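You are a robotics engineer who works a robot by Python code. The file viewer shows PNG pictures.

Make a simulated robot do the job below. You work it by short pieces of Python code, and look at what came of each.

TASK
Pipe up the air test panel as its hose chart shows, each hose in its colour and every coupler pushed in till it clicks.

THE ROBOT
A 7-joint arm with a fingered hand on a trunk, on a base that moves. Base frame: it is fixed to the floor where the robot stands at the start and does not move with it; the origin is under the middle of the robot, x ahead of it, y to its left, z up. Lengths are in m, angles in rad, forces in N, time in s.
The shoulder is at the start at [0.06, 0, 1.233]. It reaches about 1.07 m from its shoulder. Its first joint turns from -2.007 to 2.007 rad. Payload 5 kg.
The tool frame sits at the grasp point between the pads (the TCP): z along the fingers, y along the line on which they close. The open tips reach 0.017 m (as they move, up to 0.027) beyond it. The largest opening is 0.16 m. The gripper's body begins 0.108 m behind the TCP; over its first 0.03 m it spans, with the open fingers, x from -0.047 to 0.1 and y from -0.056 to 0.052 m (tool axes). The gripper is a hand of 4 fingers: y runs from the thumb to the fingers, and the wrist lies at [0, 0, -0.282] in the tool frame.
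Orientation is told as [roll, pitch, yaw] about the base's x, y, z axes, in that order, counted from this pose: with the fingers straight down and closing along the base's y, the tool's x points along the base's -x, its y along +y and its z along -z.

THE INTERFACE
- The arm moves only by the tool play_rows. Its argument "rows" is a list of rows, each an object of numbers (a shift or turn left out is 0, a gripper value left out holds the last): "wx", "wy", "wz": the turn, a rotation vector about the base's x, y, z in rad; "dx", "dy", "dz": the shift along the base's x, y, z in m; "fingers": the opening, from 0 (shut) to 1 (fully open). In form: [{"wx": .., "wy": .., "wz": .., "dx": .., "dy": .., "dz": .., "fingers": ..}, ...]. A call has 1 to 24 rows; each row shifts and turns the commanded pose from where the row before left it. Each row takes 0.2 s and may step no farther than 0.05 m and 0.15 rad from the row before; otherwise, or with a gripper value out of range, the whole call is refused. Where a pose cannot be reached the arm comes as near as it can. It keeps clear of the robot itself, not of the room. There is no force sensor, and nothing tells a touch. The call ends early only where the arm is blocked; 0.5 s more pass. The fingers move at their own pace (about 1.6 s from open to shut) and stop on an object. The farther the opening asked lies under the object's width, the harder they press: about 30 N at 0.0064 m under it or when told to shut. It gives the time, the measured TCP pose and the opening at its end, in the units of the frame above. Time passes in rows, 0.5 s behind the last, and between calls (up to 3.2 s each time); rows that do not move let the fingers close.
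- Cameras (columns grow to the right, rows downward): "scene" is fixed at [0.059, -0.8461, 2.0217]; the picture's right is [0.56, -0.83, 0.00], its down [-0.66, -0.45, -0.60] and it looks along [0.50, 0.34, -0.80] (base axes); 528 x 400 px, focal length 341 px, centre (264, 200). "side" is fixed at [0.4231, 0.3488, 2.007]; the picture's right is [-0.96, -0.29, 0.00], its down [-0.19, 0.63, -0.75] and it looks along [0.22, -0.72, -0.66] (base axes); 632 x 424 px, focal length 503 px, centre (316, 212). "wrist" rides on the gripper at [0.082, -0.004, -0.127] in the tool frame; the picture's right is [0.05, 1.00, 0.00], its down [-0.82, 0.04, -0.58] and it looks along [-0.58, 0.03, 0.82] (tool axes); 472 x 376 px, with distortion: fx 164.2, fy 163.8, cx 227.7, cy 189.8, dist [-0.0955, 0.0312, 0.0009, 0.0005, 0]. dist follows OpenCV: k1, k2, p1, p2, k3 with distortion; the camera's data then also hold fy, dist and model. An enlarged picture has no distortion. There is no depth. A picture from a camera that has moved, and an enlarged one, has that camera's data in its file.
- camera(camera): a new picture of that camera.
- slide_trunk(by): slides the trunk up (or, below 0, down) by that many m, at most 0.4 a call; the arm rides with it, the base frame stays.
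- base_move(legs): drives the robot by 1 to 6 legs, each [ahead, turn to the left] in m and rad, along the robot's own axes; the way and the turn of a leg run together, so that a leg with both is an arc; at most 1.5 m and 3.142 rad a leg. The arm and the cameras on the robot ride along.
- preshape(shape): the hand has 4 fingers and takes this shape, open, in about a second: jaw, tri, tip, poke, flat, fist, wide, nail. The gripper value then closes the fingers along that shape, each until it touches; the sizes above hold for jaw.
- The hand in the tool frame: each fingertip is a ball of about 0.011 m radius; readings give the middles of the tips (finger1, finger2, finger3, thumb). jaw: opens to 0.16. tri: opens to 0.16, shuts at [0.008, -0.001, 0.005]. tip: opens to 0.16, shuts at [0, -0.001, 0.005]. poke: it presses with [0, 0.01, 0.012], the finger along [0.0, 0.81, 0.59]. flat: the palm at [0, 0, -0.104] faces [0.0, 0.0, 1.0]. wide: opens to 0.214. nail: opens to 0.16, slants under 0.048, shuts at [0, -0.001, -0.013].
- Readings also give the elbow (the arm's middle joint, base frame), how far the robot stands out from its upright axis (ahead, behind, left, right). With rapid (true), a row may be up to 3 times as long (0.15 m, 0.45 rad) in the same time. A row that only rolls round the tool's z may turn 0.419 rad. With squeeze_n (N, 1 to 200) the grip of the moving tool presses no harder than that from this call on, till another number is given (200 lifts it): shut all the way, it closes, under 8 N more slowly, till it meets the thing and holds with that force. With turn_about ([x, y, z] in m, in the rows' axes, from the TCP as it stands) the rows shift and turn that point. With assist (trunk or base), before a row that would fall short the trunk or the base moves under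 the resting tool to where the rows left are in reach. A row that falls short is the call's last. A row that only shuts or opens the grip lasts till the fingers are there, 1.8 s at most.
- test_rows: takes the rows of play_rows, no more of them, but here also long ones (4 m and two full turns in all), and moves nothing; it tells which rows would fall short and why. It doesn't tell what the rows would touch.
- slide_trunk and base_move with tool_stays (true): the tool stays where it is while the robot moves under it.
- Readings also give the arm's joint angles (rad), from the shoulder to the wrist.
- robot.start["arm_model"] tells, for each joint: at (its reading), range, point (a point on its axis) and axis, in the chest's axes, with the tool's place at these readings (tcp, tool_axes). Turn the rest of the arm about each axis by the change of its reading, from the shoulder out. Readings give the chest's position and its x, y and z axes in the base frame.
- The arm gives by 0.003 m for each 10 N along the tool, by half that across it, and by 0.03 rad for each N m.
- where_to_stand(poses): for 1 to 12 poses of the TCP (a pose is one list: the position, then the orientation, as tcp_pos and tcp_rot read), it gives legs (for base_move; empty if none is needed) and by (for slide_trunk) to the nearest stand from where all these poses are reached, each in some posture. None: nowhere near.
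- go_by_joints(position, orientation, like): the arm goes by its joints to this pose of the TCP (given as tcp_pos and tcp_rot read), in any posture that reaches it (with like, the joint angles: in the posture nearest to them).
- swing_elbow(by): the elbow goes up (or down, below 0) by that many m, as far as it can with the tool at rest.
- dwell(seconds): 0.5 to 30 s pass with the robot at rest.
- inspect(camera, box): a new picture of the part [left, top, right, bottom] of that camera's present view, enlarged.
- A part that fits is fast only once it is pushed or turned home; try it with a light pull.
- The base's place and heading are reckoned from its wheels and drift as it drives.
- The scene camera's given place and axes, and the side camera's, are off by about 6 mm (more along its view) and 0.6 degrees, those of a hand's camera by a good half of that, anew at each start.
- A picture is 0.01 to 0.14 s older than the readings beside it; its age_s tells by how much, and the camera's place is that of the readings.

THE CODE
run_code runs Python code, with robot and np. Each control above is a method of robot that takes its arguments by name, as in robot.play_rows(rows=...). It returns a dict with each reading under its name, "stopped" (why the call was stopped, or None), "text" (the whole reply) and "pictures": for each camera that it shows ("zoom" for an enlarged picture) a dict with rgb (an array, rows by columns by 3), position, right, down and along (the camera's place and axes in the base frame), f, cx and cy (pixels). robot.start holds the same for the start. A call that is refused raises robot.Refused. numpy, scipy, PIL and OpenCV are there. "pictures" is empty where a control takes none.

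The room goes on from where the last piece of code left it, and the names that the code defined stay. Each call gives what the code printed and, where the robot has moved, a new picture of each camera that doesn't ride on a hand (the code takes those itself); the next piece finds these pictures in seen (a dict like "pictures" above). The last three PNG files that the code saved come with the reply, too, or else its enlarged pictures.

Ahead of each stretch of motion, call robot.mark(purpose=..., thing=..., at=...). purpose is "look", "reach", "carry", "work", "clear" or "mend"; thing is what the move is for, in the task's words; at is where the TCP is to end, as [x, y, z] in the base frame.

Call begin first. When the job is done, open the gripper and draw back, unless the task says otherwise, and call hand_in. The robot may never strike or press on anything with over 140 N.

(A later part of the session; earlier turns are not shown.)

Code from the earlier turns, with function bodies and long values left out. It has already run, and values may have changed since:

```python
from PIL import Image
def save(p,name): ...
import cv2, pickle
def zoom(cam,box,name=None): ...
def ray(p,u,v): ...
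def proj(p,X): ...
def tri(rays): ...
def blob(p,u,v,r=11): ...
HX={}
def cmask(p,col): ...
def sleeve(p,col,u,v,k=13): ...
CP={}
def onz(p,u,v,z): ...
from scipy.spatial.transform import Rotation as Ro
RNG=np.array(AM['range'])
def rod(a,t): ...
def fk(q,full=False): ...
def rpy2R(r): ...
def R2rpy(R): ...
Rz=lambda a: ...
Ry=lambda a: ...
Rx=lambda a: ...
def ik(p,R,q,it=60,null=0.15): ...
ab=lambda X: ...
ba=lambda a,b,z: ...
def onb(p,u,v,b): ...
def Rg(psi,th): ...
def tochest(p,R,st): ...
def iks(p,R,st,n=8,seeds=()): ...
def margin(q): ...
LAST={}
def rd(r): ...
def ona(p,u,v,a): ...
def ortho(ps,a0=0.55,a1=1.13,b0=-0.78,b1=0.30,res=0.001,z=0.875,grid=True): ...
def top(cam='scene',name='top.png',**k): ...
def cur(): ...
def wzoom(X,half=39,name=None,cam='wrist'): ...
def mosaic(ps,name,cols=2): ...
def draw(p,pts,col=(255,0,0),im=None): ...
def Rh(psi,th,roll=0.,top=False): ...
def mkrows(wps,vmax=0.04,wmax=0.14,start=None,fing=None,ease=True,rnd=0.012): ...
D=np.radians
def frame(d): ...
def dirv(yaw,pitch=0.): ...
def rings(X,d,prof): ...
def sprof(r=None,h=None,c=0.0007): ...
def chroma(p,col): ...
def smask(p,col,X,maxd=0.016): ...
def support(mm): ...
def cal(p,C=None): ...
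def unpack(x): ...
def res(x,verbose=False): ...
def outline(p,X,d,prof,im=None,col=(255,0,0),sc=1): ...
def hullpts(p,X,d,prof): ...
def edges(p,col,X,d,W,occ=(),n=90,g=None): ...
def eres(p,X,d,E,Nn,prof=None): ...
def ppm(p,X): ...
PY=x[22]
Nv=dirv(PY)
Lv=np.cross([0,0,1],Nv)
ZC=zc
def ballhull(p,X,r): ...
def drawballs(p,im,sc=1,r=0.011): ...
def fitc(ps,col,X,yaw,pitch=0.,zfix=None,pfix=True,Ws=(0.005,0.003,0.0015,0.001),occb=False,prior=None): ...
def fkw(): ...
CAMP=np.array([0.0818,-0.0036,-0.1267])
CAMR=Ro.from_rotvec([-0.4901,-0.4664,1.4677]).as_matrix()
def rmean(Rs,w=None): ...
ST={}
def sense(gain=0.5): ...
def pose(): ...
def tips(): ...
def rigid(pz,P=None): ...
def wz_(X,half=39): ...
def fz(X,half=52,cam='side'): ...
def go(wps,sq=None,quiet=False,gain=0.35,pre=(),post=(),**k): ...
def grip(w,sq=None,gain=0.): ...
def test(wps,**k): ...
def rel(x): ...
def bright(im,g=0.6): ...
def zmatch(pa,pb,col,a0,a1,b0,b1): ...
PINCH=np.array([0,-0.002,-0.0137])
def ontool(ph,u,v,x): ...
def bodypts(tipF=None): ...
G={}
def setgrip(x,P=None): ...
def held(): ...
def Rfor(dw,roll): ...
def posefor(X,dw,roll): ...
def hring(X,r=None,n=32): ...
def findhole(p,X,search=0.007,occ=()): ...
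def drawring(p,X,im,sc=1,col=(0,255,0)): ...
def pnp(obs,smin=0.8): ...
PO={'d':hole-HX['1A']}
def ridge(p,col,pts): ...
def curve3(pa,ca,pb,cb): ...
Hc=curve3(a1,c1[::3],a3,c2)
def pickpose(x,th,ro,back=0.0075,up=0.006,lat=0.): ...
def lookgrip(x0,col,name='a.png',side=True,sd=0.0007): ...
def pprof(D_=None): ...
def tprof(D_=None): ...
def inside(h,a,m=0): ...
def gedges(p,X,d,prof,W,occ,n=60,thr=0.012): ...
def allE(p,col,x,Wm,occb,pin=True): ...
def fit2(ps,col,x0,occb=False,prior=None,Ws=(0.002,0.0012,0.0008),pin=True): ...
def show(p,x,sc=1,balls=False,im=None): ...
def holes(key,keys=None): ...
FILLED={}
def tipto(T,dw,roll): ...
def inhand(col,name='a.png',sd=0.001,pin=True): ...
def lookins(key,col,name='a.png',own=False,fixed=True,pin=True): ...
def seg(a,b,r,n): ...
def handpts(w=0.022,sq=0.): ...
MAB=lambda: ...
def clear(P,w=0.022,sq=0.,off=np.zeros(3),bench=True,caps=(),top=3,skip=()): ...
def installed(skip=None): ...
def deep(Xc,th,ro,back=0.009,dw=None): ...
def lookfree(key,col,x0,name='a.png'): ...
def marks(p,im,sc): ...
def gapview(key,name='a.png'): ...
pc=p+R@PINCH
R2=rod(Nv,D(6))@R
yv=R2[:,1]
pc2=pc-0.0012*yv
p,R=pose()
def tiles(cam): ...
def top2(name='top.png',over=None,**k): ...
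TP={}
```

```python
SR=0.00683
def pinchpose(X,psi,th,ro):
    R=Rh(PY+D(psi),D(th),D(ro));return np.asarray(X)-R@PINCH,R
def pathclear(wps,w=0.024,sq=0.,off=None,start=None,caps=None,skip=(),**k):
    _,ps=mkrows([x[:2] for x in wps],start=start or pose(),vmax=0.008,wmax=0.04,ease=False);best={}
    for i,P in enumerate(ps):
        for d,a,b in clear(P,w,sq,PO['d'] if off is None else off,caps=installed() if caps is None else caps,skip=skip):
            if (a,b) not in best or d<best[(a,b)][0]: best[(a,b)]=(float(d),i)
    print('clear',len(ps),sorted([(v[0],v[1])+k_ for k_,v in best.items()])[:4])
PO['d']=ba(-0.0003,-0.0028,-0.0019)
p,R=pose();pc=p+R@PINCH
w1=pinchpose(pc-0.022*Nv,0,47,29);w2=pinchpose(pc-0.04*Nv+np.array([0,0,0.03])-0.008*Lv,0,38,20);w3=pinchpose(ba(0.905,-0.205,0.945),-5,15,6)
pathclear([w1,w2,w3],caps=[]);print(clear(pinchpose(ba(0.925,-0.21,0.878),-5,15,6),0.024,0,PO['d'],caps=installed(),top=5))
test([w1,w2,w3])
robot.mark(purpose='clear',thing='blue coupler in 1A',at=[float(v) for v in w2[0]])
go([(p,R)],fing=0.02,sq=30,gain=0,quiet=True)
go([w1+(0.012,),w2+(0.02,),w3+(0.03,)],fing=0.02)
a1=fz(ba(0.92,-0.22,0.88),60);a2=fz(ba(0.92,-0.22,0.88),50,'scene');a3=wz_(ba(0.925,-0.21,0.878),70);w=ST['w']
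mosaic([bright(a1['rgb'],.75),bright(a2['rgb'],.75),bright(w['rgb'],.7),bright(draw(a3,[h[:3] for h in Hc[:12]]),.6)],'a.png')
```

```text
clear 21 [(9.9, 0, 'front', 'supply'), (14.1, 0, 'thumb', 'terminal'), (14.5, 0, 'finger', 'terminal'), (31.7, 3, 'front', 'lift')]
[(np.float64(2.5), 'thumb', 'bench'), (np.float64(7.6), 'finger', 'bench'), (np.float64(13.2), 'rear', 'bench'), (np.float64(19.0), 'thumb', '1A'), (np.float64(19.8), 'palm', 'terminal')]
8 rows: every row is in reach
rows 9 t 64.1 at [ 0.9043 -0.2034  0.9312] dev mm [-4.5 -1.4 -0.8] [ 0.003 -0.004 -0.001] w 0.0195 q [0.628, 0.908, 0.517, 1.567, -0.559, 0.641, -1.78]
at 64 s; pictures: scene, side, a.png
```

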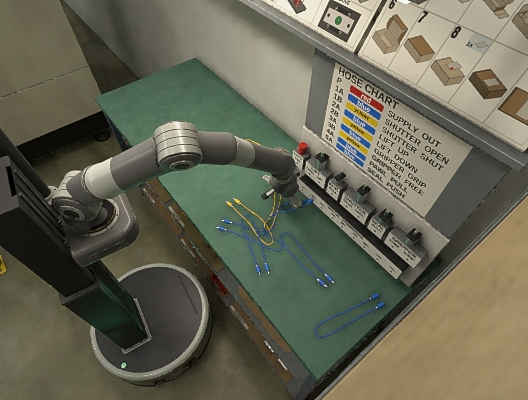

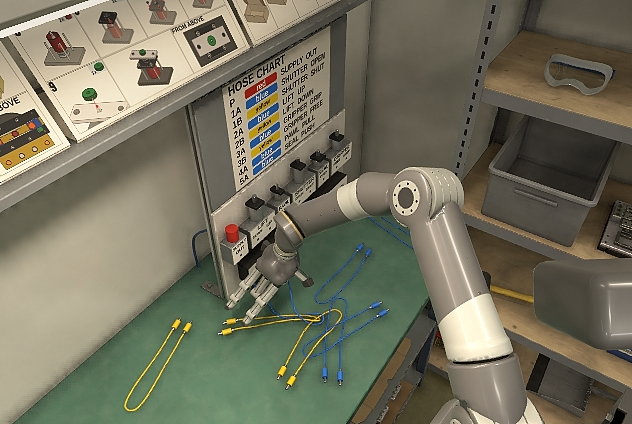

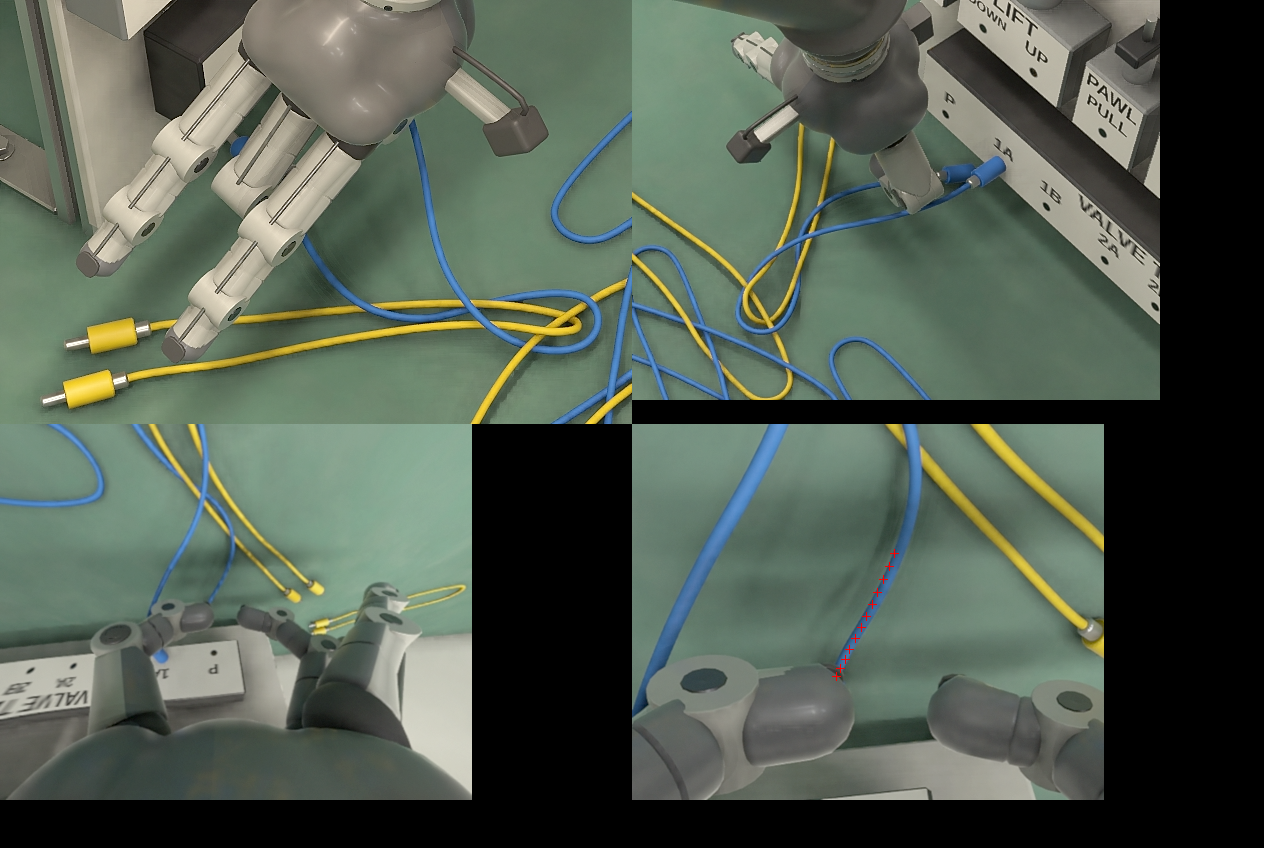

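```python
robot.mark(purpose='mend',thing='blue hose, draw its loose end out from under the terminal',at=[float(v) for v in ba(0.925,-0.21,0.865)])
w1=pinchpose(ba(0.924,-0.2105,0.90),-8,15,5);w2=pinchpose(ba(0.925,-0.2105,0.8785),-8,15,5)
go([w1+(0.02,),w2+(0.01,)],fing=0.02,post=[dict(fingers=0.0)],sq=8,gain=0.2)
print(LAST['fingertips'])
p,R=pose();a3=wz_(p+R@PINCH,60);a1=fz(ba(0.92,-0.2,0.88),60)
mosaic([bright(a3['rgb'],.6),bright(a1['rgb'],.75)],'a.png')
```

```text
rows 8 t 67.1 at [ 0.9329 -0.2065  0.8674] dev mm [4.  1.4 1.9] [-0.005  0.006 -0.003] w 0.0003 q [0.517, 1.044, 0.421, 1.442, -0.585, 0.586, -1.674]
[[0.0297, 0.1252, -0.015], [-0.0005, 0.008, -0.0101], [-0.03, 0.1245, -0.0144], [-0.0003, -0.0131, -0.0129]]
at 67 s; pictures: scene, side, a.png
```

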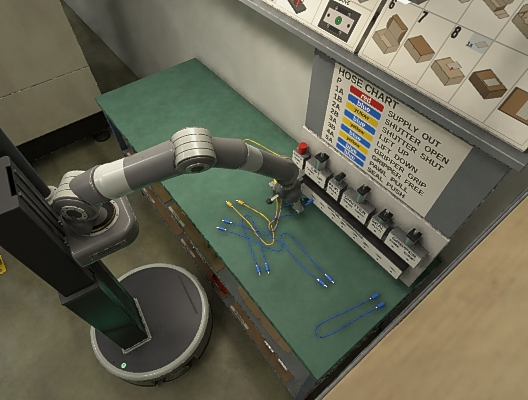

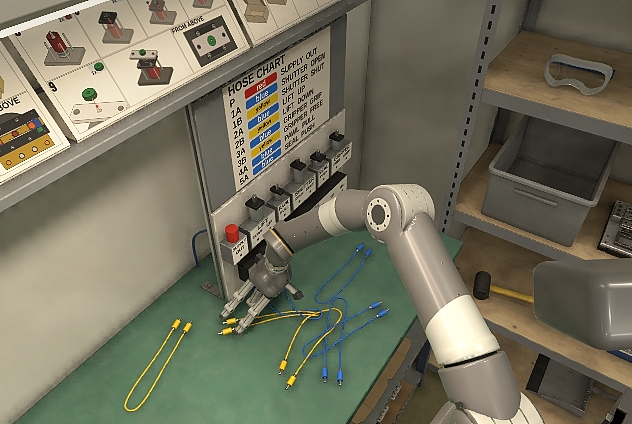

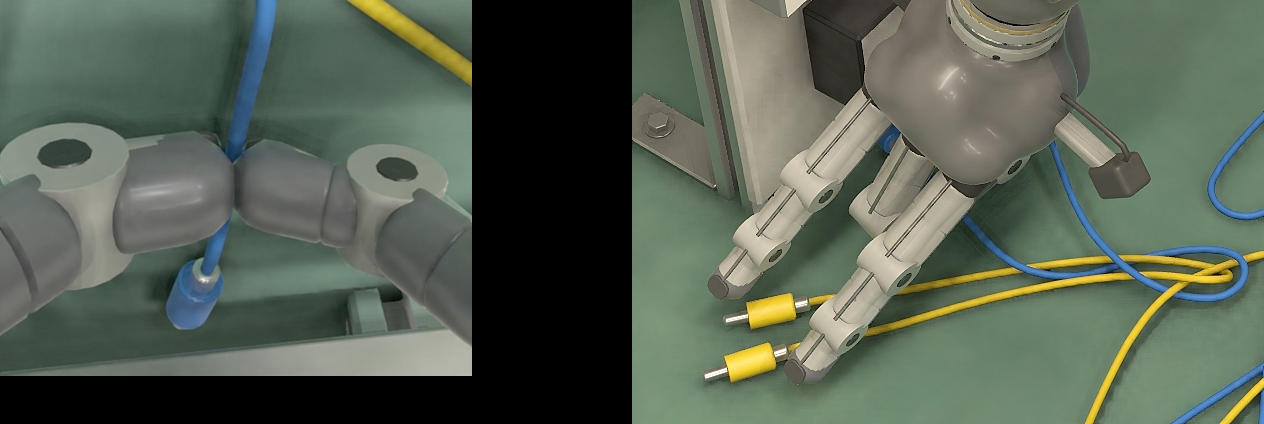

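```python
p,R=pose()
go([(p+[0,0,-0.001],R)],fing=0.0,sq=22,gain=0,quiet=True,post=[dict(fingers=0.0),{}])
print(LAST['fingertips'])
w1=pinchpose(ba(0.888,-0.196,0.89),-5,15,5)
go([w1+(0.012,)],gain=0.2)
print(LAST['fingertips'])
p,R=pose();a3=wz_(p+R@PINCH+0.02*Nv,70);a1=fz(ba(0.90,-0.2,0.88),70);a2=fz(ba(0.90,-0.2,0.88),55,'scene')
mosaic([bright(a3['rgb'],.6),bright(a1['rgb'],.75),bright(a2['rgb'],.75)],'a.png')
```

```text
[[0.0308, 0.1045, 0.0006], [0.0004, 0.0073, -0.0111], [-0.03, 0.0993, 0.0029], [0.0002, -0.0126, -0.0129]]
rows 6 t 70.0 at [ 0.8922 -0.1935  0.8766] dev mm [ 1.7 -1.5 -2.1] [ 0.002 -0.    -0.001] w 0.0003 q [0.578, 0.969, 0.45, 1.604, -0.581, 0.51, -1.688]
[[0.0294, 0.0931, 0.0053], [-0.0003, 0.0062, -0.0098], [-0.0293, 0.0942, 0.0049], [-0.0004, -0.0126, -0.0126]]
at 70 s; pictures: scene, side, a.png
```

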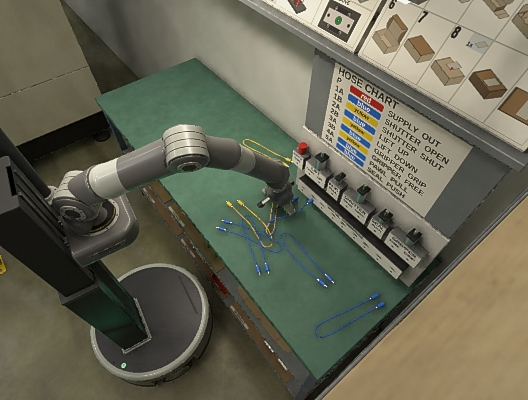

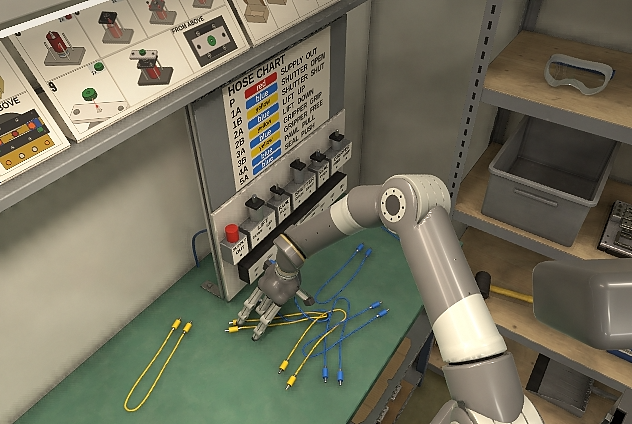

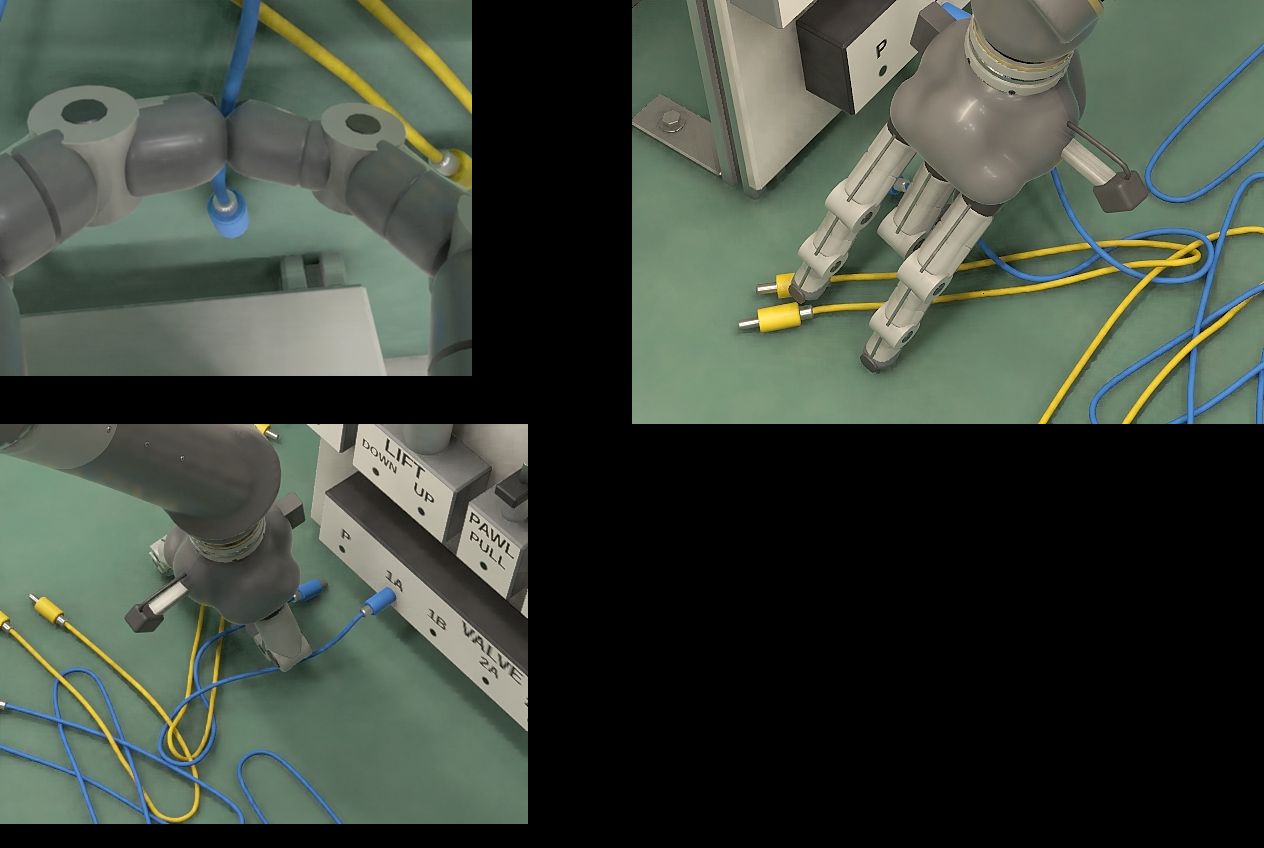

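```python
w1=pinchpose(ba(0.868,-0.18,0.93),15,15,8);w2=pinchpose(ba(0.835,-0.13,0.935),62,15,10);w3=pinchpose(ba(0.826,-0.108,0.895),76,15,10)
pathclear([w1,w2,w3],w=0.0,sq=1.15);test([w1,w2,w3])
robot.mark(purpose='mend',thing='blue hose, lay its loose end clear of the yellow hose',at=[float(v) for v in w3[0]])
go([w1+(0.02,),w2+(0.025,),w3+(0.015,)],gain=0.2,post=[dict(fingers=0.024/0.16)],sq=22)
top2()
```

```text
clear 36 [(5.1, 0, 'rear', 'bench'), (18.0, 35, 'thumb', 'bench'), (20.5, 0, 'front', 'bench'), (24.2, 35, 'finger', 'bench')]
12 rows: every row is in reach
rows 14 t 73.9 at [ 0.8228 -0.1035  0.8822] dev mm [ 0.2  0.3 -0.5] [0.004 0.001 0.001] w 0.0233 q [0.857, 1.309, 1.072, 1.522, -1.264, 1.311, -3.011]
at 74 s; pictures: scene, side, top.png
```

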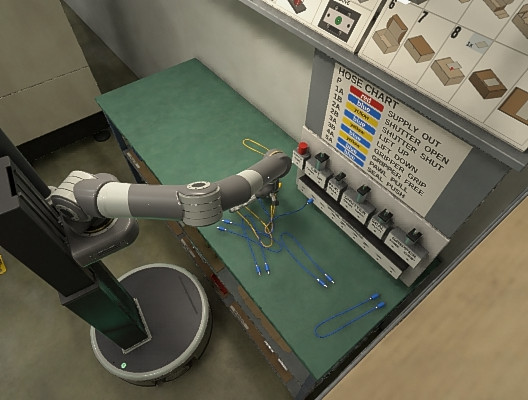

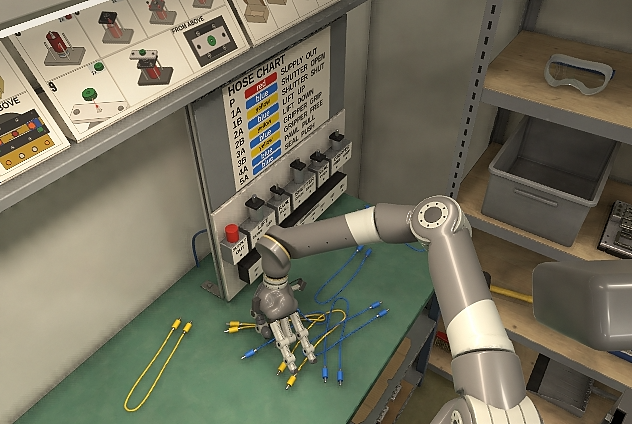

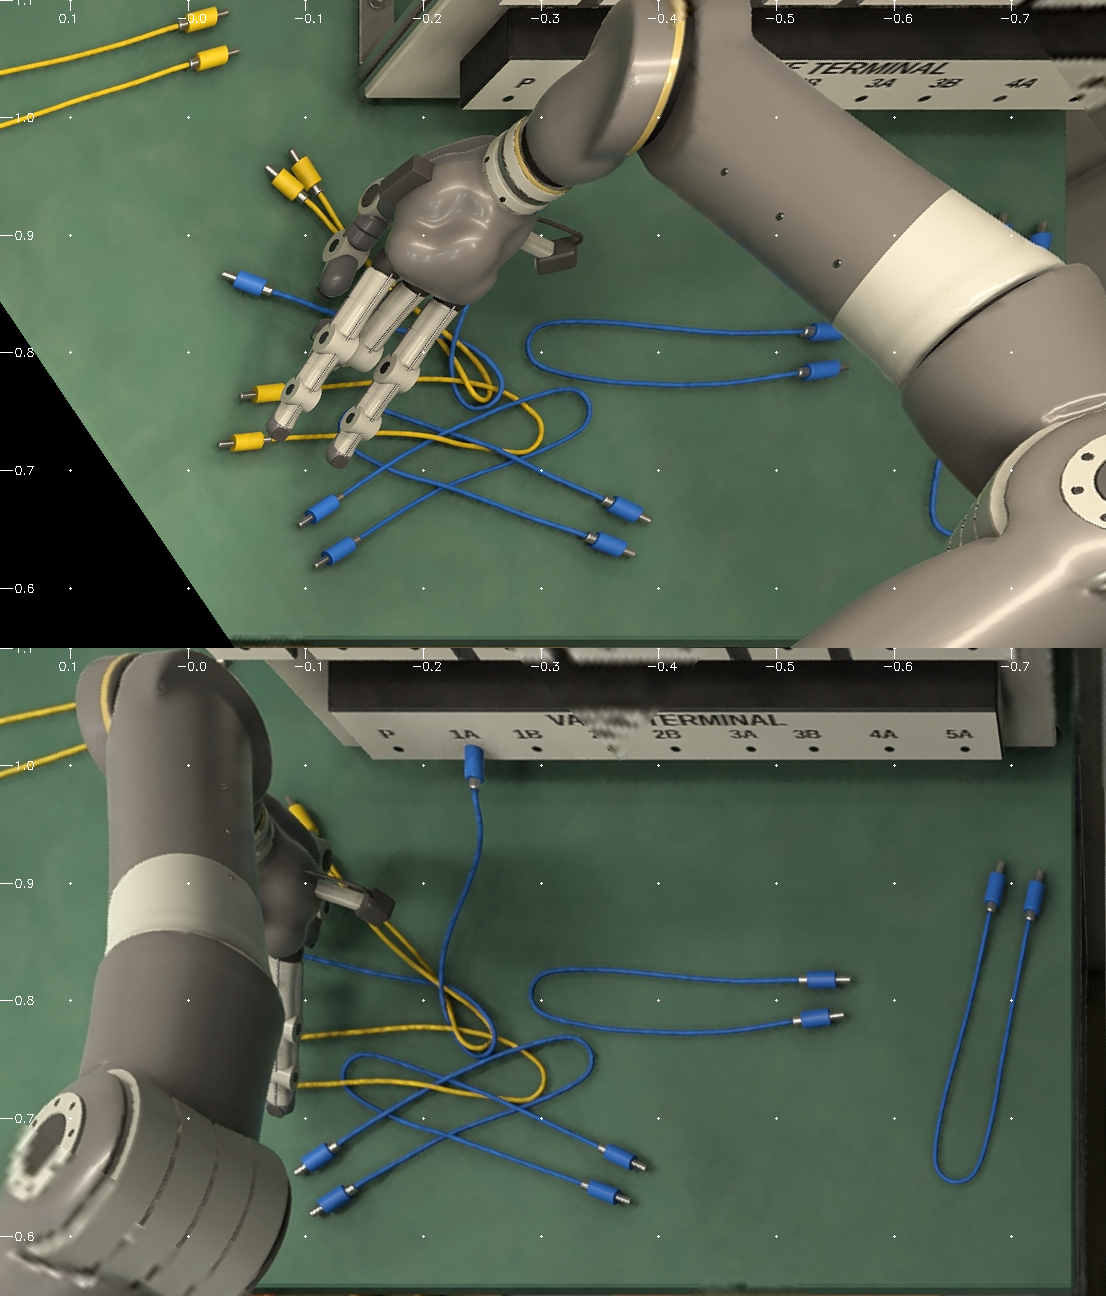

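```python
def stand():
    x,y,h=LAST['robot x, y, heading'];return (x,y,h,LAST['chest position'][2])
def track(wps,q,st=None,start=None):
    st=st or stand();_,ps=mkrows([w[:2] for w in wps],start=start,vmax=0.03,wmax=0.1,ease=False);qs=[];em=0
    for p,R in ps:
        q,e=ik(*tochest(p,R,st),q,it=14,null=0.05);qs.append(q);em=max(em,e)
    qs=np.array(qs);return q,round(em,4),round(min(margin(x) for x in qs),2),round(np.abs(np.diff(qs,axis=0)).max(),2)
def elbow(q,st=None):
    st=st or stand();return ab(np.array([st[0],st[1],st[3]])+Rz(st[2])@fk(q,True)[2][3])
picks={'Y3a':(0.765,-0.072,97),'B2a':(0.67,-0.12,125),'B1a':(0.855,-0.057,68),'Y2a':(0.945,-0.10,29),'B3b':(0.64,-0.347,-111),'Y1b':(1.047,-0.01,-72),'back':(0.66,-0.25,170)}
for a0,b0 in[(None,None),(0.2,-0.28)]:
  st=stand() if a0 is None else (*ba(a0,b0,0)[:2],PY,1.233)
  print('stand',ab(np.r_[st[:2],0]))
  for k,(a_,b_,yw) in picks.items():
    P=pinchpose(ba(a_,b_,0.877),yw,20,2);pc,Rc=tochest(*P,st);az=-np.arctan2(pc[1],pc[0])
    for nm,sd in(('flip',[az+0.6,1.2,1.0,1.7,2.2,-0.9,1.06-D(yw-20)]),('plain',[az+0.6,1.2,1.0,1.7,-0.9,0.9,-2.08-D(yw-20)])):
        q,e=ik(pc,Rc,np.clip(sd,RNG[:,0],RNG[:,1]),it=50,null=0.05)
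        if e>1e-3: print(' ',k,nm,'none');continue
        mid=pinchpose(ba(0.83,-0.25,0.98),yw*0.45,20,15);I1=pinchpose(HX['2A']-0.03*Nv,0,22,30);I2=pinchpose(HX['2A']-0.021*Nv,0,47,35)
        r=track([mid,I1,I2],q,st,P);print(' ',k,nm,np.round(q,2),'elbow',np.round(elbow(q,st),2),'->',np.round(r[0],2),r[1:])
```

```text
stand [0.2119 0.0184 0.    ]
  Y3a flip [ 0.99  1.31  1.09  1.79  2.46 -1.14  0.55] elbow [ 0.47 -0.31  1.31] -> [ 1.24  1.9   1.75  1.09  2.31 -1.11  1.57] (np.float64(0.0), np.float64(0.17), np.float64(0.15))
  Y3a plain none
  B2a flip [ 1.08  1.19  1.    1.93  2.53 -1.21  0.03] elbow [ 0.43 -0.32  1.36] -> [ 1.24  1.91  1.76  1.09  2.3  -1.12  1.57] (np.float64(0.0), np.float64(0.07), np.float64(0.16))
  B2a plain none
  B1a flip [ 0.89  1.36  1.11  1.65  2.34 -1.01  1.03] elbow [ 0.5 -0.3  1.3] -> [ 1.24  1.89  1.72  1.09  2.34 -1.09  1.55] (np.float64(0.0), np.float64(0.21), np.float64(0.2))
  B1a plain [ 0.82  1.25  0.99  1.65 -1.13  0.89 -2.71] elbow [ 0.52 -0.28  1.33] -> [ 1.22  1.63  1.3   1.09 -0.74  0.87 -2.35] (np.float64(0.0), np.float64(0.31), np.float64(0.2))
  Y2a flip [ 0.77  1.32  1.02  1.49  2.21 -0.83  1.67] elbow [ 0.54 -0.26  1.31] -> [ 1.24  1.89  1.72  1.09  2.33 -1.09  1.55] (np.float64(0.0), np.float64(0.22), np.float64(0.25))
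  Y2a plain [ 0.67  1.2   0.82  1.49 -1.05  0.68 -2.  ] elbow [ 0.55 -0.23  1.35] -> [ 1.22  1.61  1.27  1.09 -0.7   0.86 -2.37] (np.float64(0.0), np.float64(0.46), np.float64(0.25))
  B3b flip none
  B3b plain [ 0.76  0.81  0.33  1.99 -1.43  0.69  0.67] elbow [ 0.48 -0.22  1.47] -> [ 1.23  1.64  1.32  1.09 -0.78  0.88 -2.34] (np.float64(0.0), np.float64(0.48), np.float64(0.28))
  Y1b flip none
  Y1b plain [-0.08  1.34  0.34  0.79 -1.12  1.22 -0.21] elbow [0.66 0.01 1.29] -> [ 1.22  1.63  1.3   1.09 -0.74  0.87 -2.35] (np.float64(0.0), np.float64(0.47), np.float64(0.32))
  back flip [ 1.02  1.13  0.86  1.75  2.53 -1.4  -0.79] elbow [ 0.45 -0.31  1.38] -> [ 1.23  1.93  1.79  1.09  2.27 -1.14  1.59] (np.float64(0.0008), np.float64(0.0), np.float64(0.15))
  back plain none
stand [ 0.2  -0.28  0.  ]
  Y3a flip [ 0.55  1.26  1.04  1.8   2.35 -0.88  1.01] elbow [ 0.6  -0.45  1.33] -> [1.16 1.3  1.   1.79 1.82 0.01 2.27] (np.float64(0.0), np.float64(0.37), np.float64(0.33))
  Y3a plain [ 0.51  1.2   0.98  1.8  -1.14  0.81 -2.63] elbow [ 0.6  -0.43  1.35] -> [ 1.16  1.31  1.01  1.79 -0.79 -0.   -1.41] (np.float64(0.0), np.float64(0.42), np.float64(0.18))
  B2a flip [ 0.64  1.19  1.02  2.    2.43 -0.95  0.55] elbow [ 0.57 -0.47  1.36] -> [1.16 1.3  1.   1.79 1.75 0.01 2.33] (np.float64(0.0), np.float64(0.29), np.float64(0.36))
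  B2a plain none
  B1a flip [ 0.43  1.26  0.98  1.63  2.26 -0.77  1.48] elbow [ 0.61 -0.41  1.33] -> [1.16 1.3  1.   1.79 1.9  0.01 2.18] (np.float64(0.0), np.float64(0.43), np.float64(0.3))
  B1a plain [ 0.34  1.15  0.82  1.63 -1.    0.64 -2.16] elbow [ 0.61 -0.38  1.37] -> [ 1.16  1.31  1.01  1.79 -0.69 -0.   -1.51] (np.float64(0.0), np.float64(0.7), np.float64(0.17))
  Y2a flip [ 0.29  1.18  0.78  1.47  2.21 -0.65  2.14] elbow [ 0.62 -0.36  1.35] -> [1.16 1.3  1.   1.79 1.94 0.01 2.14] (np.float64(0.0), np.float64(0.41), np.float64(0.28))
  Y2a plain [ 0.19  1.1   0.6   1.47 -0.98  0.54 -1.45] elbow [ 0.62 -0.33  1.38] -> [ 1.16  1.31  1.01  1.79 -0.69 -0.   -1.51] (np.float64(0.0), np.float64(0.61), np.float64(0.16))
  B3b flip none
  B3b plain [ 0.25  0.74  0.33  2.21 -1.29  0.74  1.22] elbow [ 0.54 -0.34  1.49] -> [ 1.16  1.31  1.    1.79 -0.99 -0.   -1.21] (np.float64(0.0), np.float64(0.36), np.float64(0.29))
  Y1b flip none
  Y1b plain none
  back flip [ 0.7   1.11  0.92  1.95  2.55 -1.22 -0.29] elbow [ 0.55 -0.49  1.38] -> [ 1.2   1.36  1.06  1.79  1.53 -0.07  2.54] (np.float64(0.0), np.float64(0.11), np.float64(0.37))
  back plain none
at 74 s; pictures: none, as the robot has not moved
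```

```python
def fkb(q,st=None):
    st=st or stand();p,R=fk(np.array(q));M=Rz(st[2]);return np.array([st[0],st[1],st[3]])+M@p,M@R
def jpath(q0,q1,w=0.024):
    ps=[fkb(q0+(q1-q0)*t) for t in np.linspace(0,1,25)];P=np.array([p for p,_ in ps]);dev=np.linalg.norm(P-np.linspace(P[0],P[-1],25),axis=1).max()
    print('dev',round(dev,3),'zmin',round(P[:,2].min(),3),'amax',round((P@Nv).max(),3),min(clear(x,w,0,top=1,caps=installed())[0] for x in ps))
def flipq(q,s=1): return np.array(q)*[1,1,1,1,1,-1,1]+s*np.array([0,0,0,0,np.pi,0,np.pi])
qn=np.array(LAST['joint angles'])
PA=pinchpose(ba(0.76,-0.09,1.05),45,48,0);PB=pinchpose(ba(0.755,-0.09,1.04),62,42,0)
p,R=pose();w1=(p+np.array([0,0,0.05]),R)
r=track([w1,PA],qn,start=pose());qa=r[0];print(qa,r[1:])
qb,e=ik(*tochest(*PB,stand()),flipq(qa),null=0.03);print(qb,e);jpath(qa,qb)
c=CP['Y3a'];pa=fz(ba(0.765,-0.065,0.87),52);xs,n,e=fitc([pa],'y',ba(0.7655,-0.066,ZC),PY+D(95),zfix=ZC);print(ab(xs[:3]),np.degrees(xs[3]-PY),n,e)
mosaic([show(pa,xs)],'a.png',1)
```

```text
[ 1.5802  1.3405  1.4452  2.2088 -1.1853  0.6569 -2.3312] (np.float64(0.0037), np.float64(0.0), np.float64(0.09))
[ 1.4798  1.4647  1.5216  2.045   2.4671 -1.0879  1.0122] 3.9867290484001743e-16
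dev 0.211 zmin 1.023 amax 0.908 (np.float64(26.8), 'rear', 'cl')
[ 0.7651 -0.0665  0.8707] 98.40050685054325 68 0.30869013863855344
at 74 s; pictures: a.png
```

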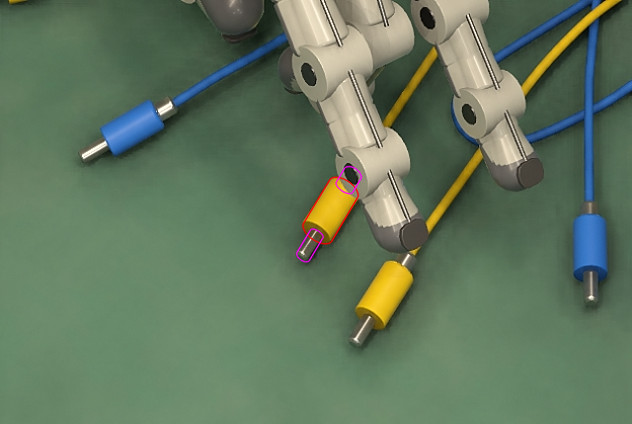

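```python
for X,ps_,th in[((0.76,0.08,1.10),48,58),((0.78,0.10,1.10),48,62),((0.80,0.10,1.12),42,62)]:
    PA=pinchpose(ba(*X),ps_,th,0);r=track([w1,PA],qn,start=pose());qa=r[0];print(qa,r[1:],elbow(qa));jpath(qa,flipq(qa))
PA=pinchpose(ba(0.79,0.09,1.11),45,60,0)
r=test([w1,PA],vmax=0.045)
```

```text
[ 1.3429  1.0425  1.3912  2.4205 -1.3244  0.0665 -1.6011] (np.float64(0.0037), np.float64(0.0), np.float64(0.32)) [ 0.3438 -0.3214  1.4223]
dev 0.016 zmin 1.093 amax 0.775 (np.float64(123.3), 'rear', 'bench')
[ 1.1918  0.8833  1.2274  2.3923 -1.2174 -0.2405 -1.4864] (np.float64(0.0038), np.float64(0.0), np.float64(0.5)) [ 0.3838 -0.2778  1.4686]
dev 0.058 zmin 1.045 amax 0.794 (np.float64(87.9), 'front', 'bench')
[ 1.0752  0.6539  1.1314  2.3953 -0.9579 -0.431  -1.4169] (np.float64(0.0037), np.float64(0.0), np.float64(0.38)) [ 0.3942 -0.2085  1.5302]
dev 0.104 zmin 1.032 amax 0.821 (np.float64(91.9), 'front', 'bench')
10 rows: every row is in reach
at 74 s; pictures: scene, side
```

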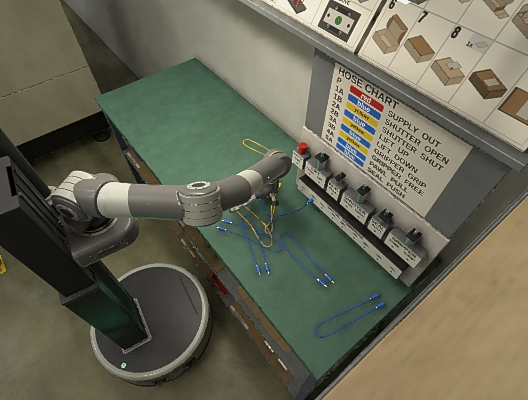

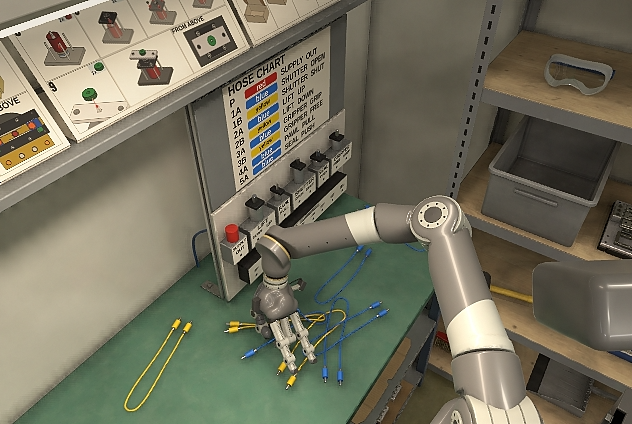

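```python
def gojoints(P,like):
    r=rd(robot.go_by_joints(position=[float(v) for v in P[0]],orientation=[float(v) for v in R2rpy(P[1])],like=[float(v) for v in like]))
    ST['cmd']=P;sense(0.3);print('t',LAST['time'],'at',ab(pose()[0]),'dev',np.round(1000*ab(ST['dev'][0]),1),'q',LAST['joint angles'],'elbow',np.round(ab(np.array(LAST['elbow'])),2));return r
def sense(gain=0.5):
    w=robot.camera(camera='wrist')['pictures']['wrist'];p,R=cur()
    M=Ro.from_matrix(np.array([w['right'],w['down'],w['along']]).T).as_matrix();R2=M@CAMR.T;Rm=rmean([R,R2]);p2=np.array(w['position'])-Rm@CAMP
    pm=(p+p2)/2;ST['meas']=(pm,Rm)
    if gain<1:
        pc,Rc=ST['cmd'];ST['dev']=(pm-pc,Ro.from_matrix(Rm@Rc.T).as_rotvec());n=np.linalg.norm(pm-pc)
        if n>0.012 and gain>0: gain=1;print('resync',n)
        elif n>0.003: gain=min(gain,0.2)
        ST['cmd']=(pc+gain*(pm-pc),Ro.from_rotvec(gain*ST['dev'][1]).as_matrix()@Rc)
    else: ST['cmd']=(pm,Rm);ST['dev']=(np.zeros(3),np.zeros(3))
    ST['w']=w
robot.mark(purpose='reach',thing='yellow hose for 1B, first coupler',at=[float(v) for v in xs[:3]])
PA=pinchpose(ba(0.765,0.06,1.10),48,54,0)
go([w1+(0.03,),PA],vmax=0.045)
qa=np.array(LAST['joint angles']);qb=flipq(qa);qb[5]=-abs(qb[5])
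if qb[4]>2.8 or qb[4]<1.0: print('check',qb)
else:
    qb[5]=min(qb[5],-0.35);PB=fkb(qb);print(ab(PB[0]),qb);jpath(qa,qb)
```

```text
rows 10 t 76.4 at [0.7709 0.0701 1.0917] dev mm [-0.3  2.8 -1.4] [0.001 0.004 0.003] w 0.0235 q [1.368, 1.213, 1.503, 2.374, -1.431, 0.386, -1.698]
[0.7845 0.0635 1.0916] [ 1.368   1.213   1.503   2.374   1.7106 -0.386   1.4436]
dev 0.093 zmin 1.09 amax 0.82 (np.float64(142.2), 'rear', 'bench')
at 76 s; pictures: scene, side
```

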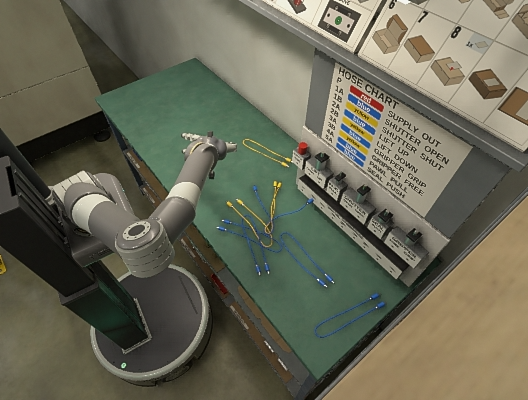

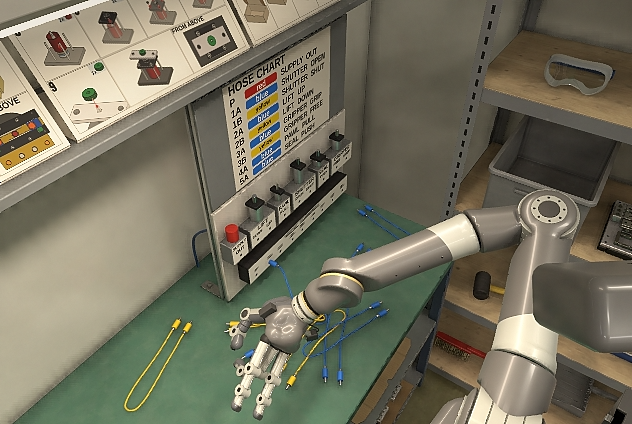

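```python
PB=pinchpose(ba(0.755,0.04,1.08),60,48,0)
gojoints(PB,qb)
xs[2]=ZC-0.002
hv=pickpose(xs,20,2.5,back=0.018,up=0.05)
r=test([hv])
if 'every row' in r['text'] and LAST['joint angles'][5]<0:
    go([hv],post=[{}],fing=0.024)
    q=wz_(xs[:3]);xa,n,e=fitc([q],'y',xs[:3],xs[3]);print(ab(xa[:3]),np.degrees(xa[3]-PY),rel(xa),n,e)
    pa=fz(xs[:3],90);P=pickpose(xa,20,2.5);S=handpts(0.024);pts=[P[0]+P[1]@s[:3] for k in('rear','front') for s in S[k][12:13]]
    mosaic([bright(show(q,xa)),bright(ST['w']['rgb'],.7),draw(pa,pts)],'a.png')
```

```text
t 83.5 at [0.7584 0.0494 1.0705] dev [ 0.1 -1.5 -1.1] q [1.363, 1.344, 1.532, 2.241, 2.328, -0.73, 1.201] elbow [ 0.34 -0.36  1.32]
8 rows: every row is in reach
rows 9 t 85.7 at [ 0.7639 -0.0799  0.9057] dev mm [-1.6  0.5 -0.5] [-0.002 -0.001  0.   ] w 0.0235 q [1.073, 1.428, 1.309, 1.778, 2.431, -1.431, 0.702]
[ 0.7653 -0.068   0.8703] 96.95293619467158 [ 16.2  -0.1 -48.2] 76 0.3174658629845979
at 86 s; pictures: scene, side, a.png
```

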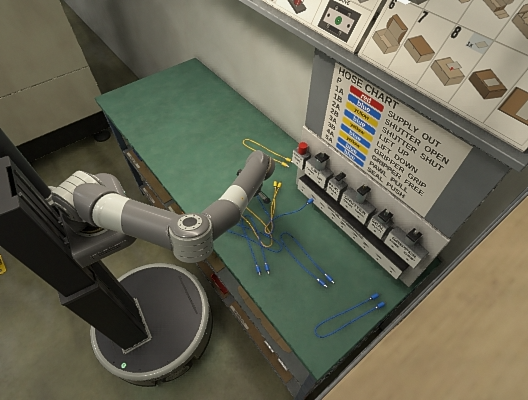

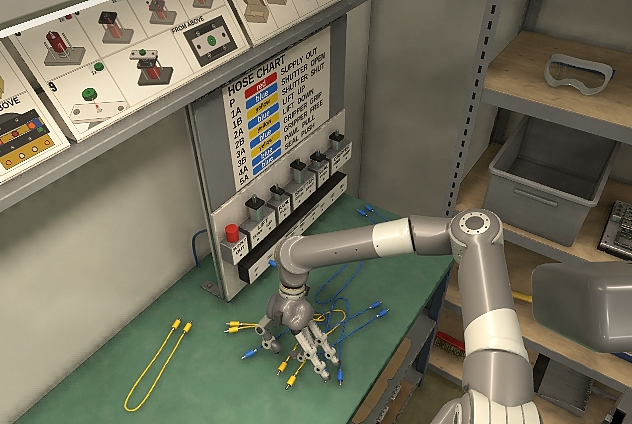

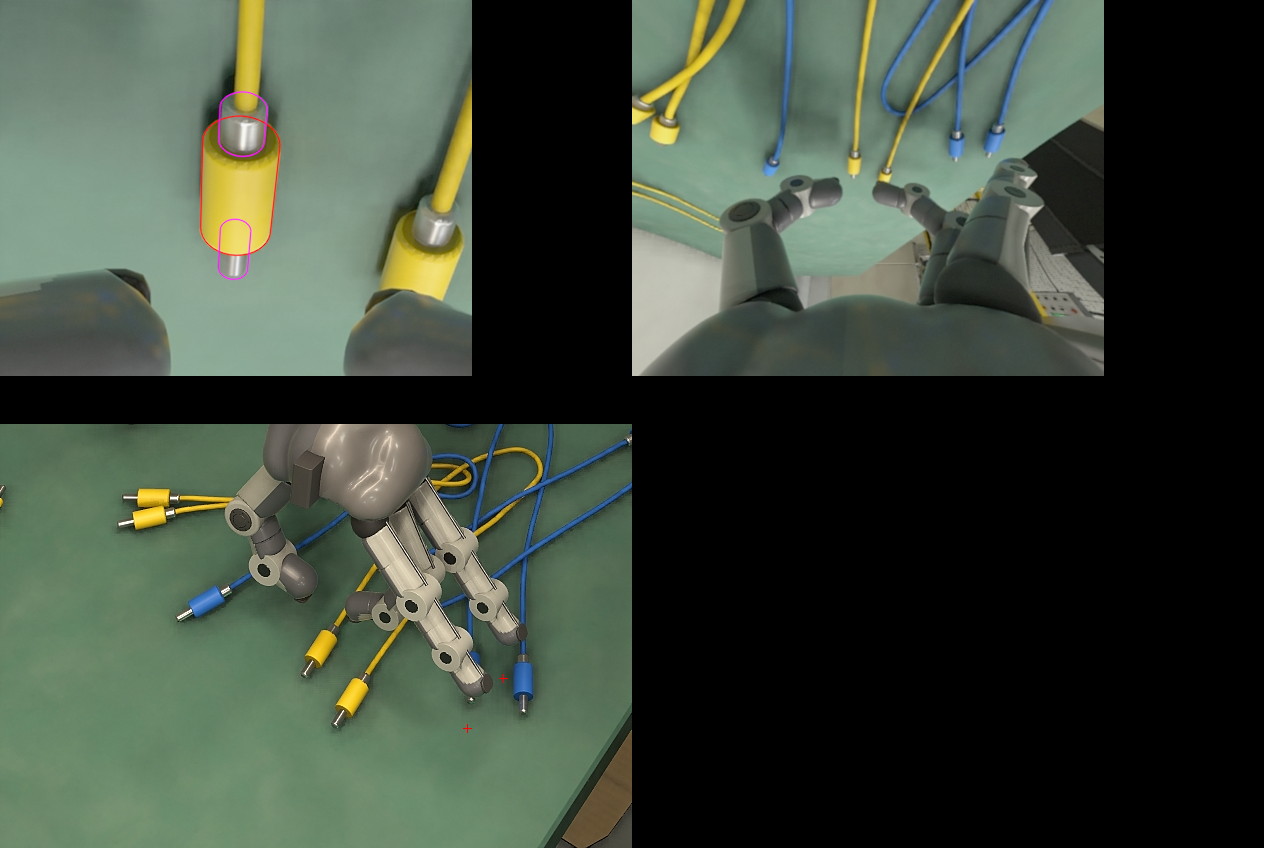

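```python
def ccaps(nm,x):
    d=dirv(x[3],x[4] if len(x)>4 else 0);return [(nm,x[:3]-0.007*d,x[:3]+0.007*d,0.0072),(nm+'p',x[:3]+0.012*d,x[:3]+0.022*d,0.003),(nm+'t',x[:3]-0.012*d,x[:3]-0.018*d,0.004)]
LOOSE={k:np.r_[CP[k]['X'],CP[k]['yaw'],0] for k in CP};del LOOSE['B1b']
def refit(k,guess=None,cam='side'):
    x=LOOSE[k] if guess is None else np.r_[ba(guess[0],guess[1],ZC),PY+D(guess[2]),0]
    pa=fz(x[:3],52 if cam=='side' else 44,cam);y,n,e=fitc([pa],k[0].lower(),x[:3],x[3],zfix=ZC);print(k,cam,np.round(ab(y[:3])[:2],4),round(np.degrees(y[3]-PY),1),n,round(e,2));LOOSE[k]=y;return show(pa,y)
refit('B1a',(0.858,-0.05,68));refit('Y3b');refit('B2b');refit('Y2a',(0.952,-0.099,29));refit('Y2b',(0.942,-0.083,45));LOOSE['Y3a']=xa
def loosecaps(skip=()): return [c for k,x in LOOSE.items() if k not in skip for c in ccaps(k,x)]
def pickopts(k,x,ths=(16,20,24),ros=(1.5,3,5),dys=(-6,0,6),lat=-0.001):
    for dy in dys:
        for th in ths:
            o=[]
            for ro in ros:
                y=x.copy();y[3]+=D(dy);P=pickpose(y,th,ro,up=0.0058,lat=lat);o.append(clear(P,0.022,0,caps=loosecaps([k])+installed(),skip=('thumb','finger'),top=1)[0])
            print(dy,th,[(float(a),b,c) for a,b,c in o])
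pickopts('Y3a',xa)
```

```text
B1a side [ 0.8583 -0.0503] 67.9 81 0.58
Y3b side [ 0.7238 -0.0482] 96.4 81 0.41
B2b side [ 0.6312 -0.1261] 122.1 81 0.26
Y2a side [ 0.9511 -0.0988] 30.3 66 0.51
Y2b side [ 0.9418 -0.083 ] 44.3 54 0.71
-6 16 [(-1.1, 'rear', 'bench'), (1.3, 'rear', 'B2a'), (3.0, 'finger', 'Y3bt')]
-6 20 [(-3.1, 'rear', 'bench'), (-0.2, 'rear', 'B2a'), (2.6, 'rear', 'B2a')]
-6 24 [(-5.1, 'rear', 'bench'), (-2.1, 'rear', 'B2a'), (1.2, 'rear', 'B2a')]
0 16 [(-2.5, 'rear', 'B2b'), (-1.7, 'rear', 'B2b'), (0.3, 'rear', 'B2b')]
0 20 [(-3.1, 'rear', 'bench'), (-2.1, 'rear', 'B2b'), (-0.7, 'rear', 'B2b')]
0 24 [(-5.1, 'rear', 'bench'), (-2.2, 'rear', 'B2b'), (-1.3, 'rear', 'B2b')]
6 16 [(-1.5, 'rear', 'B2b'), (-0.8, 'rear', 'B2b'), (1.1, 'rear', 'B2b')]
6 20 [(-3.1, 'rear', 'bench'), (-1.5, 'rear', 'B2b'), (-0.1, 'rear', 'B2b')]
6 24 [(-5.1, 'rear', 'bench'), (-2.0, 'rear', 'B2b'), (-1.1, 'rear', 'B2b')]
at 86 s; pictures: 515_zoom.png, 517_zoom.png, 519_zoom.png
```

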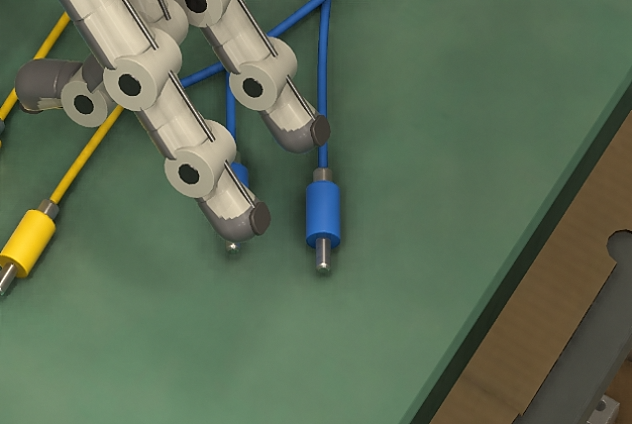

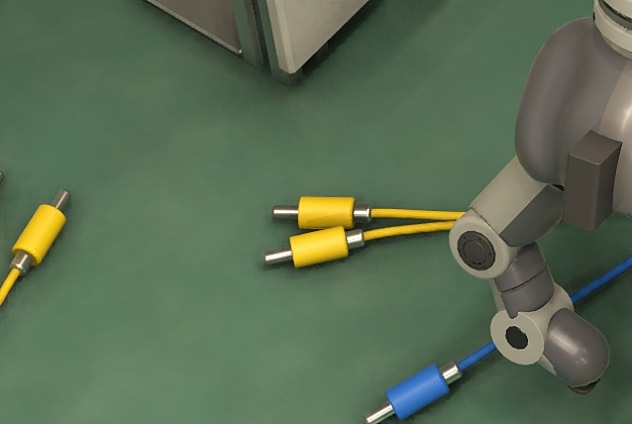

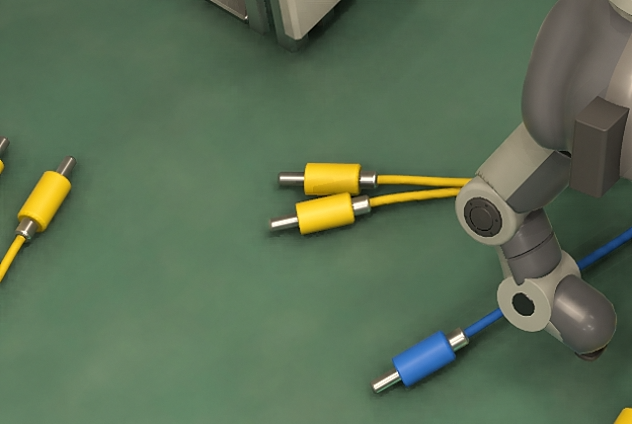

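```python
def descend(k,x,th=18,ro=3,dy=0,lat=-0.001,back=0.008,up=0.0032):
    y=x.copy();y[3]+=D(dy);col=k[0].lower()
    go([pickpose(y,th,ro,back,0.016,lat)+(0.02,),pickpose(y,th,ro,back,up,lat)+(0.006,)],gain=0.0,fing=0.023)
    q=wz_(x[:3],60);x2,n,e=fitc([q],col,x[:3]-ST['dev'][0],x[3],occb=True);print('rel',rel(x2),'yaw',round(np.degrees(x2[3]-PY),1),n,round(e,2),LAST['fingertips'])
    setgrip(x2);return x2,bright(show(q,x2,1,False),.55)
def closelift(col,sq=4.5,h=0.024):
    p,R=pose();G['c'][1]=-0.0025;G['d'][1]=0;G['d']/=np.linalg.norm(G['d'])
    go([(p+[0,0,h],R,0.008)],pre=[dict(fingers=0.0)],sq=sq,gain=0.2)
    x,q=inhand(col);return x,bright(show(q,x),.55)
x2,im1=descend('Y3a',xa,dy=-3)
if abs(rel(x2)[1])<4 and rel(x2)[2]>-8.5:
    robot.mark(purpose='carry',thing='yellow hose, coupler to 1B',at=[float(v) for v in HX['1B']-0.03*Nv])
    x3,im2=closelift('y');mosaic([im1,im2],'a.png')
else: mosaic([im1],'a.png')
```

```text
rows 6 t 87.2 at [ 0.7639 -0.0719  0.8606] dev mm [0.7 0.7 1.3] [ 0.    -0.    -0.002] w 0.0236 q [1.042, 1.464, 1.243, 1.784, 2.316, -1.34, 0.778]
rel [ 9.3  2.9 -5.1] yaw 97.3 75 0.51 [[0.0295, 0.1251, -0.015], [0.0, 0.0222, -0.0117], [-0.0302, 0.1249, -0.0158], [-0.0001, -0.0237, -0.0145]]
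rows 6 t 89.6 at [ 0.7638 -0.0719  0.8849] dev mm [-0.2 -0.2  1.5] [ 0.001 -0.    -0.002] w 0.0053 q [1.049, 1.419, 1.265, 1.801, 2.365, -1.356, 0.785]
in hand [-6.3 -2.7 -4.3] ahead 8.8 offset 7.1 beta 17.3 yaw 94.0 pitch 0.7 {'s': (28, 0.5), 'p': (28, 0.3), 't': (17, 0.9)} w 0.0053
at 90 s; pictures: scene, side, a.png
```

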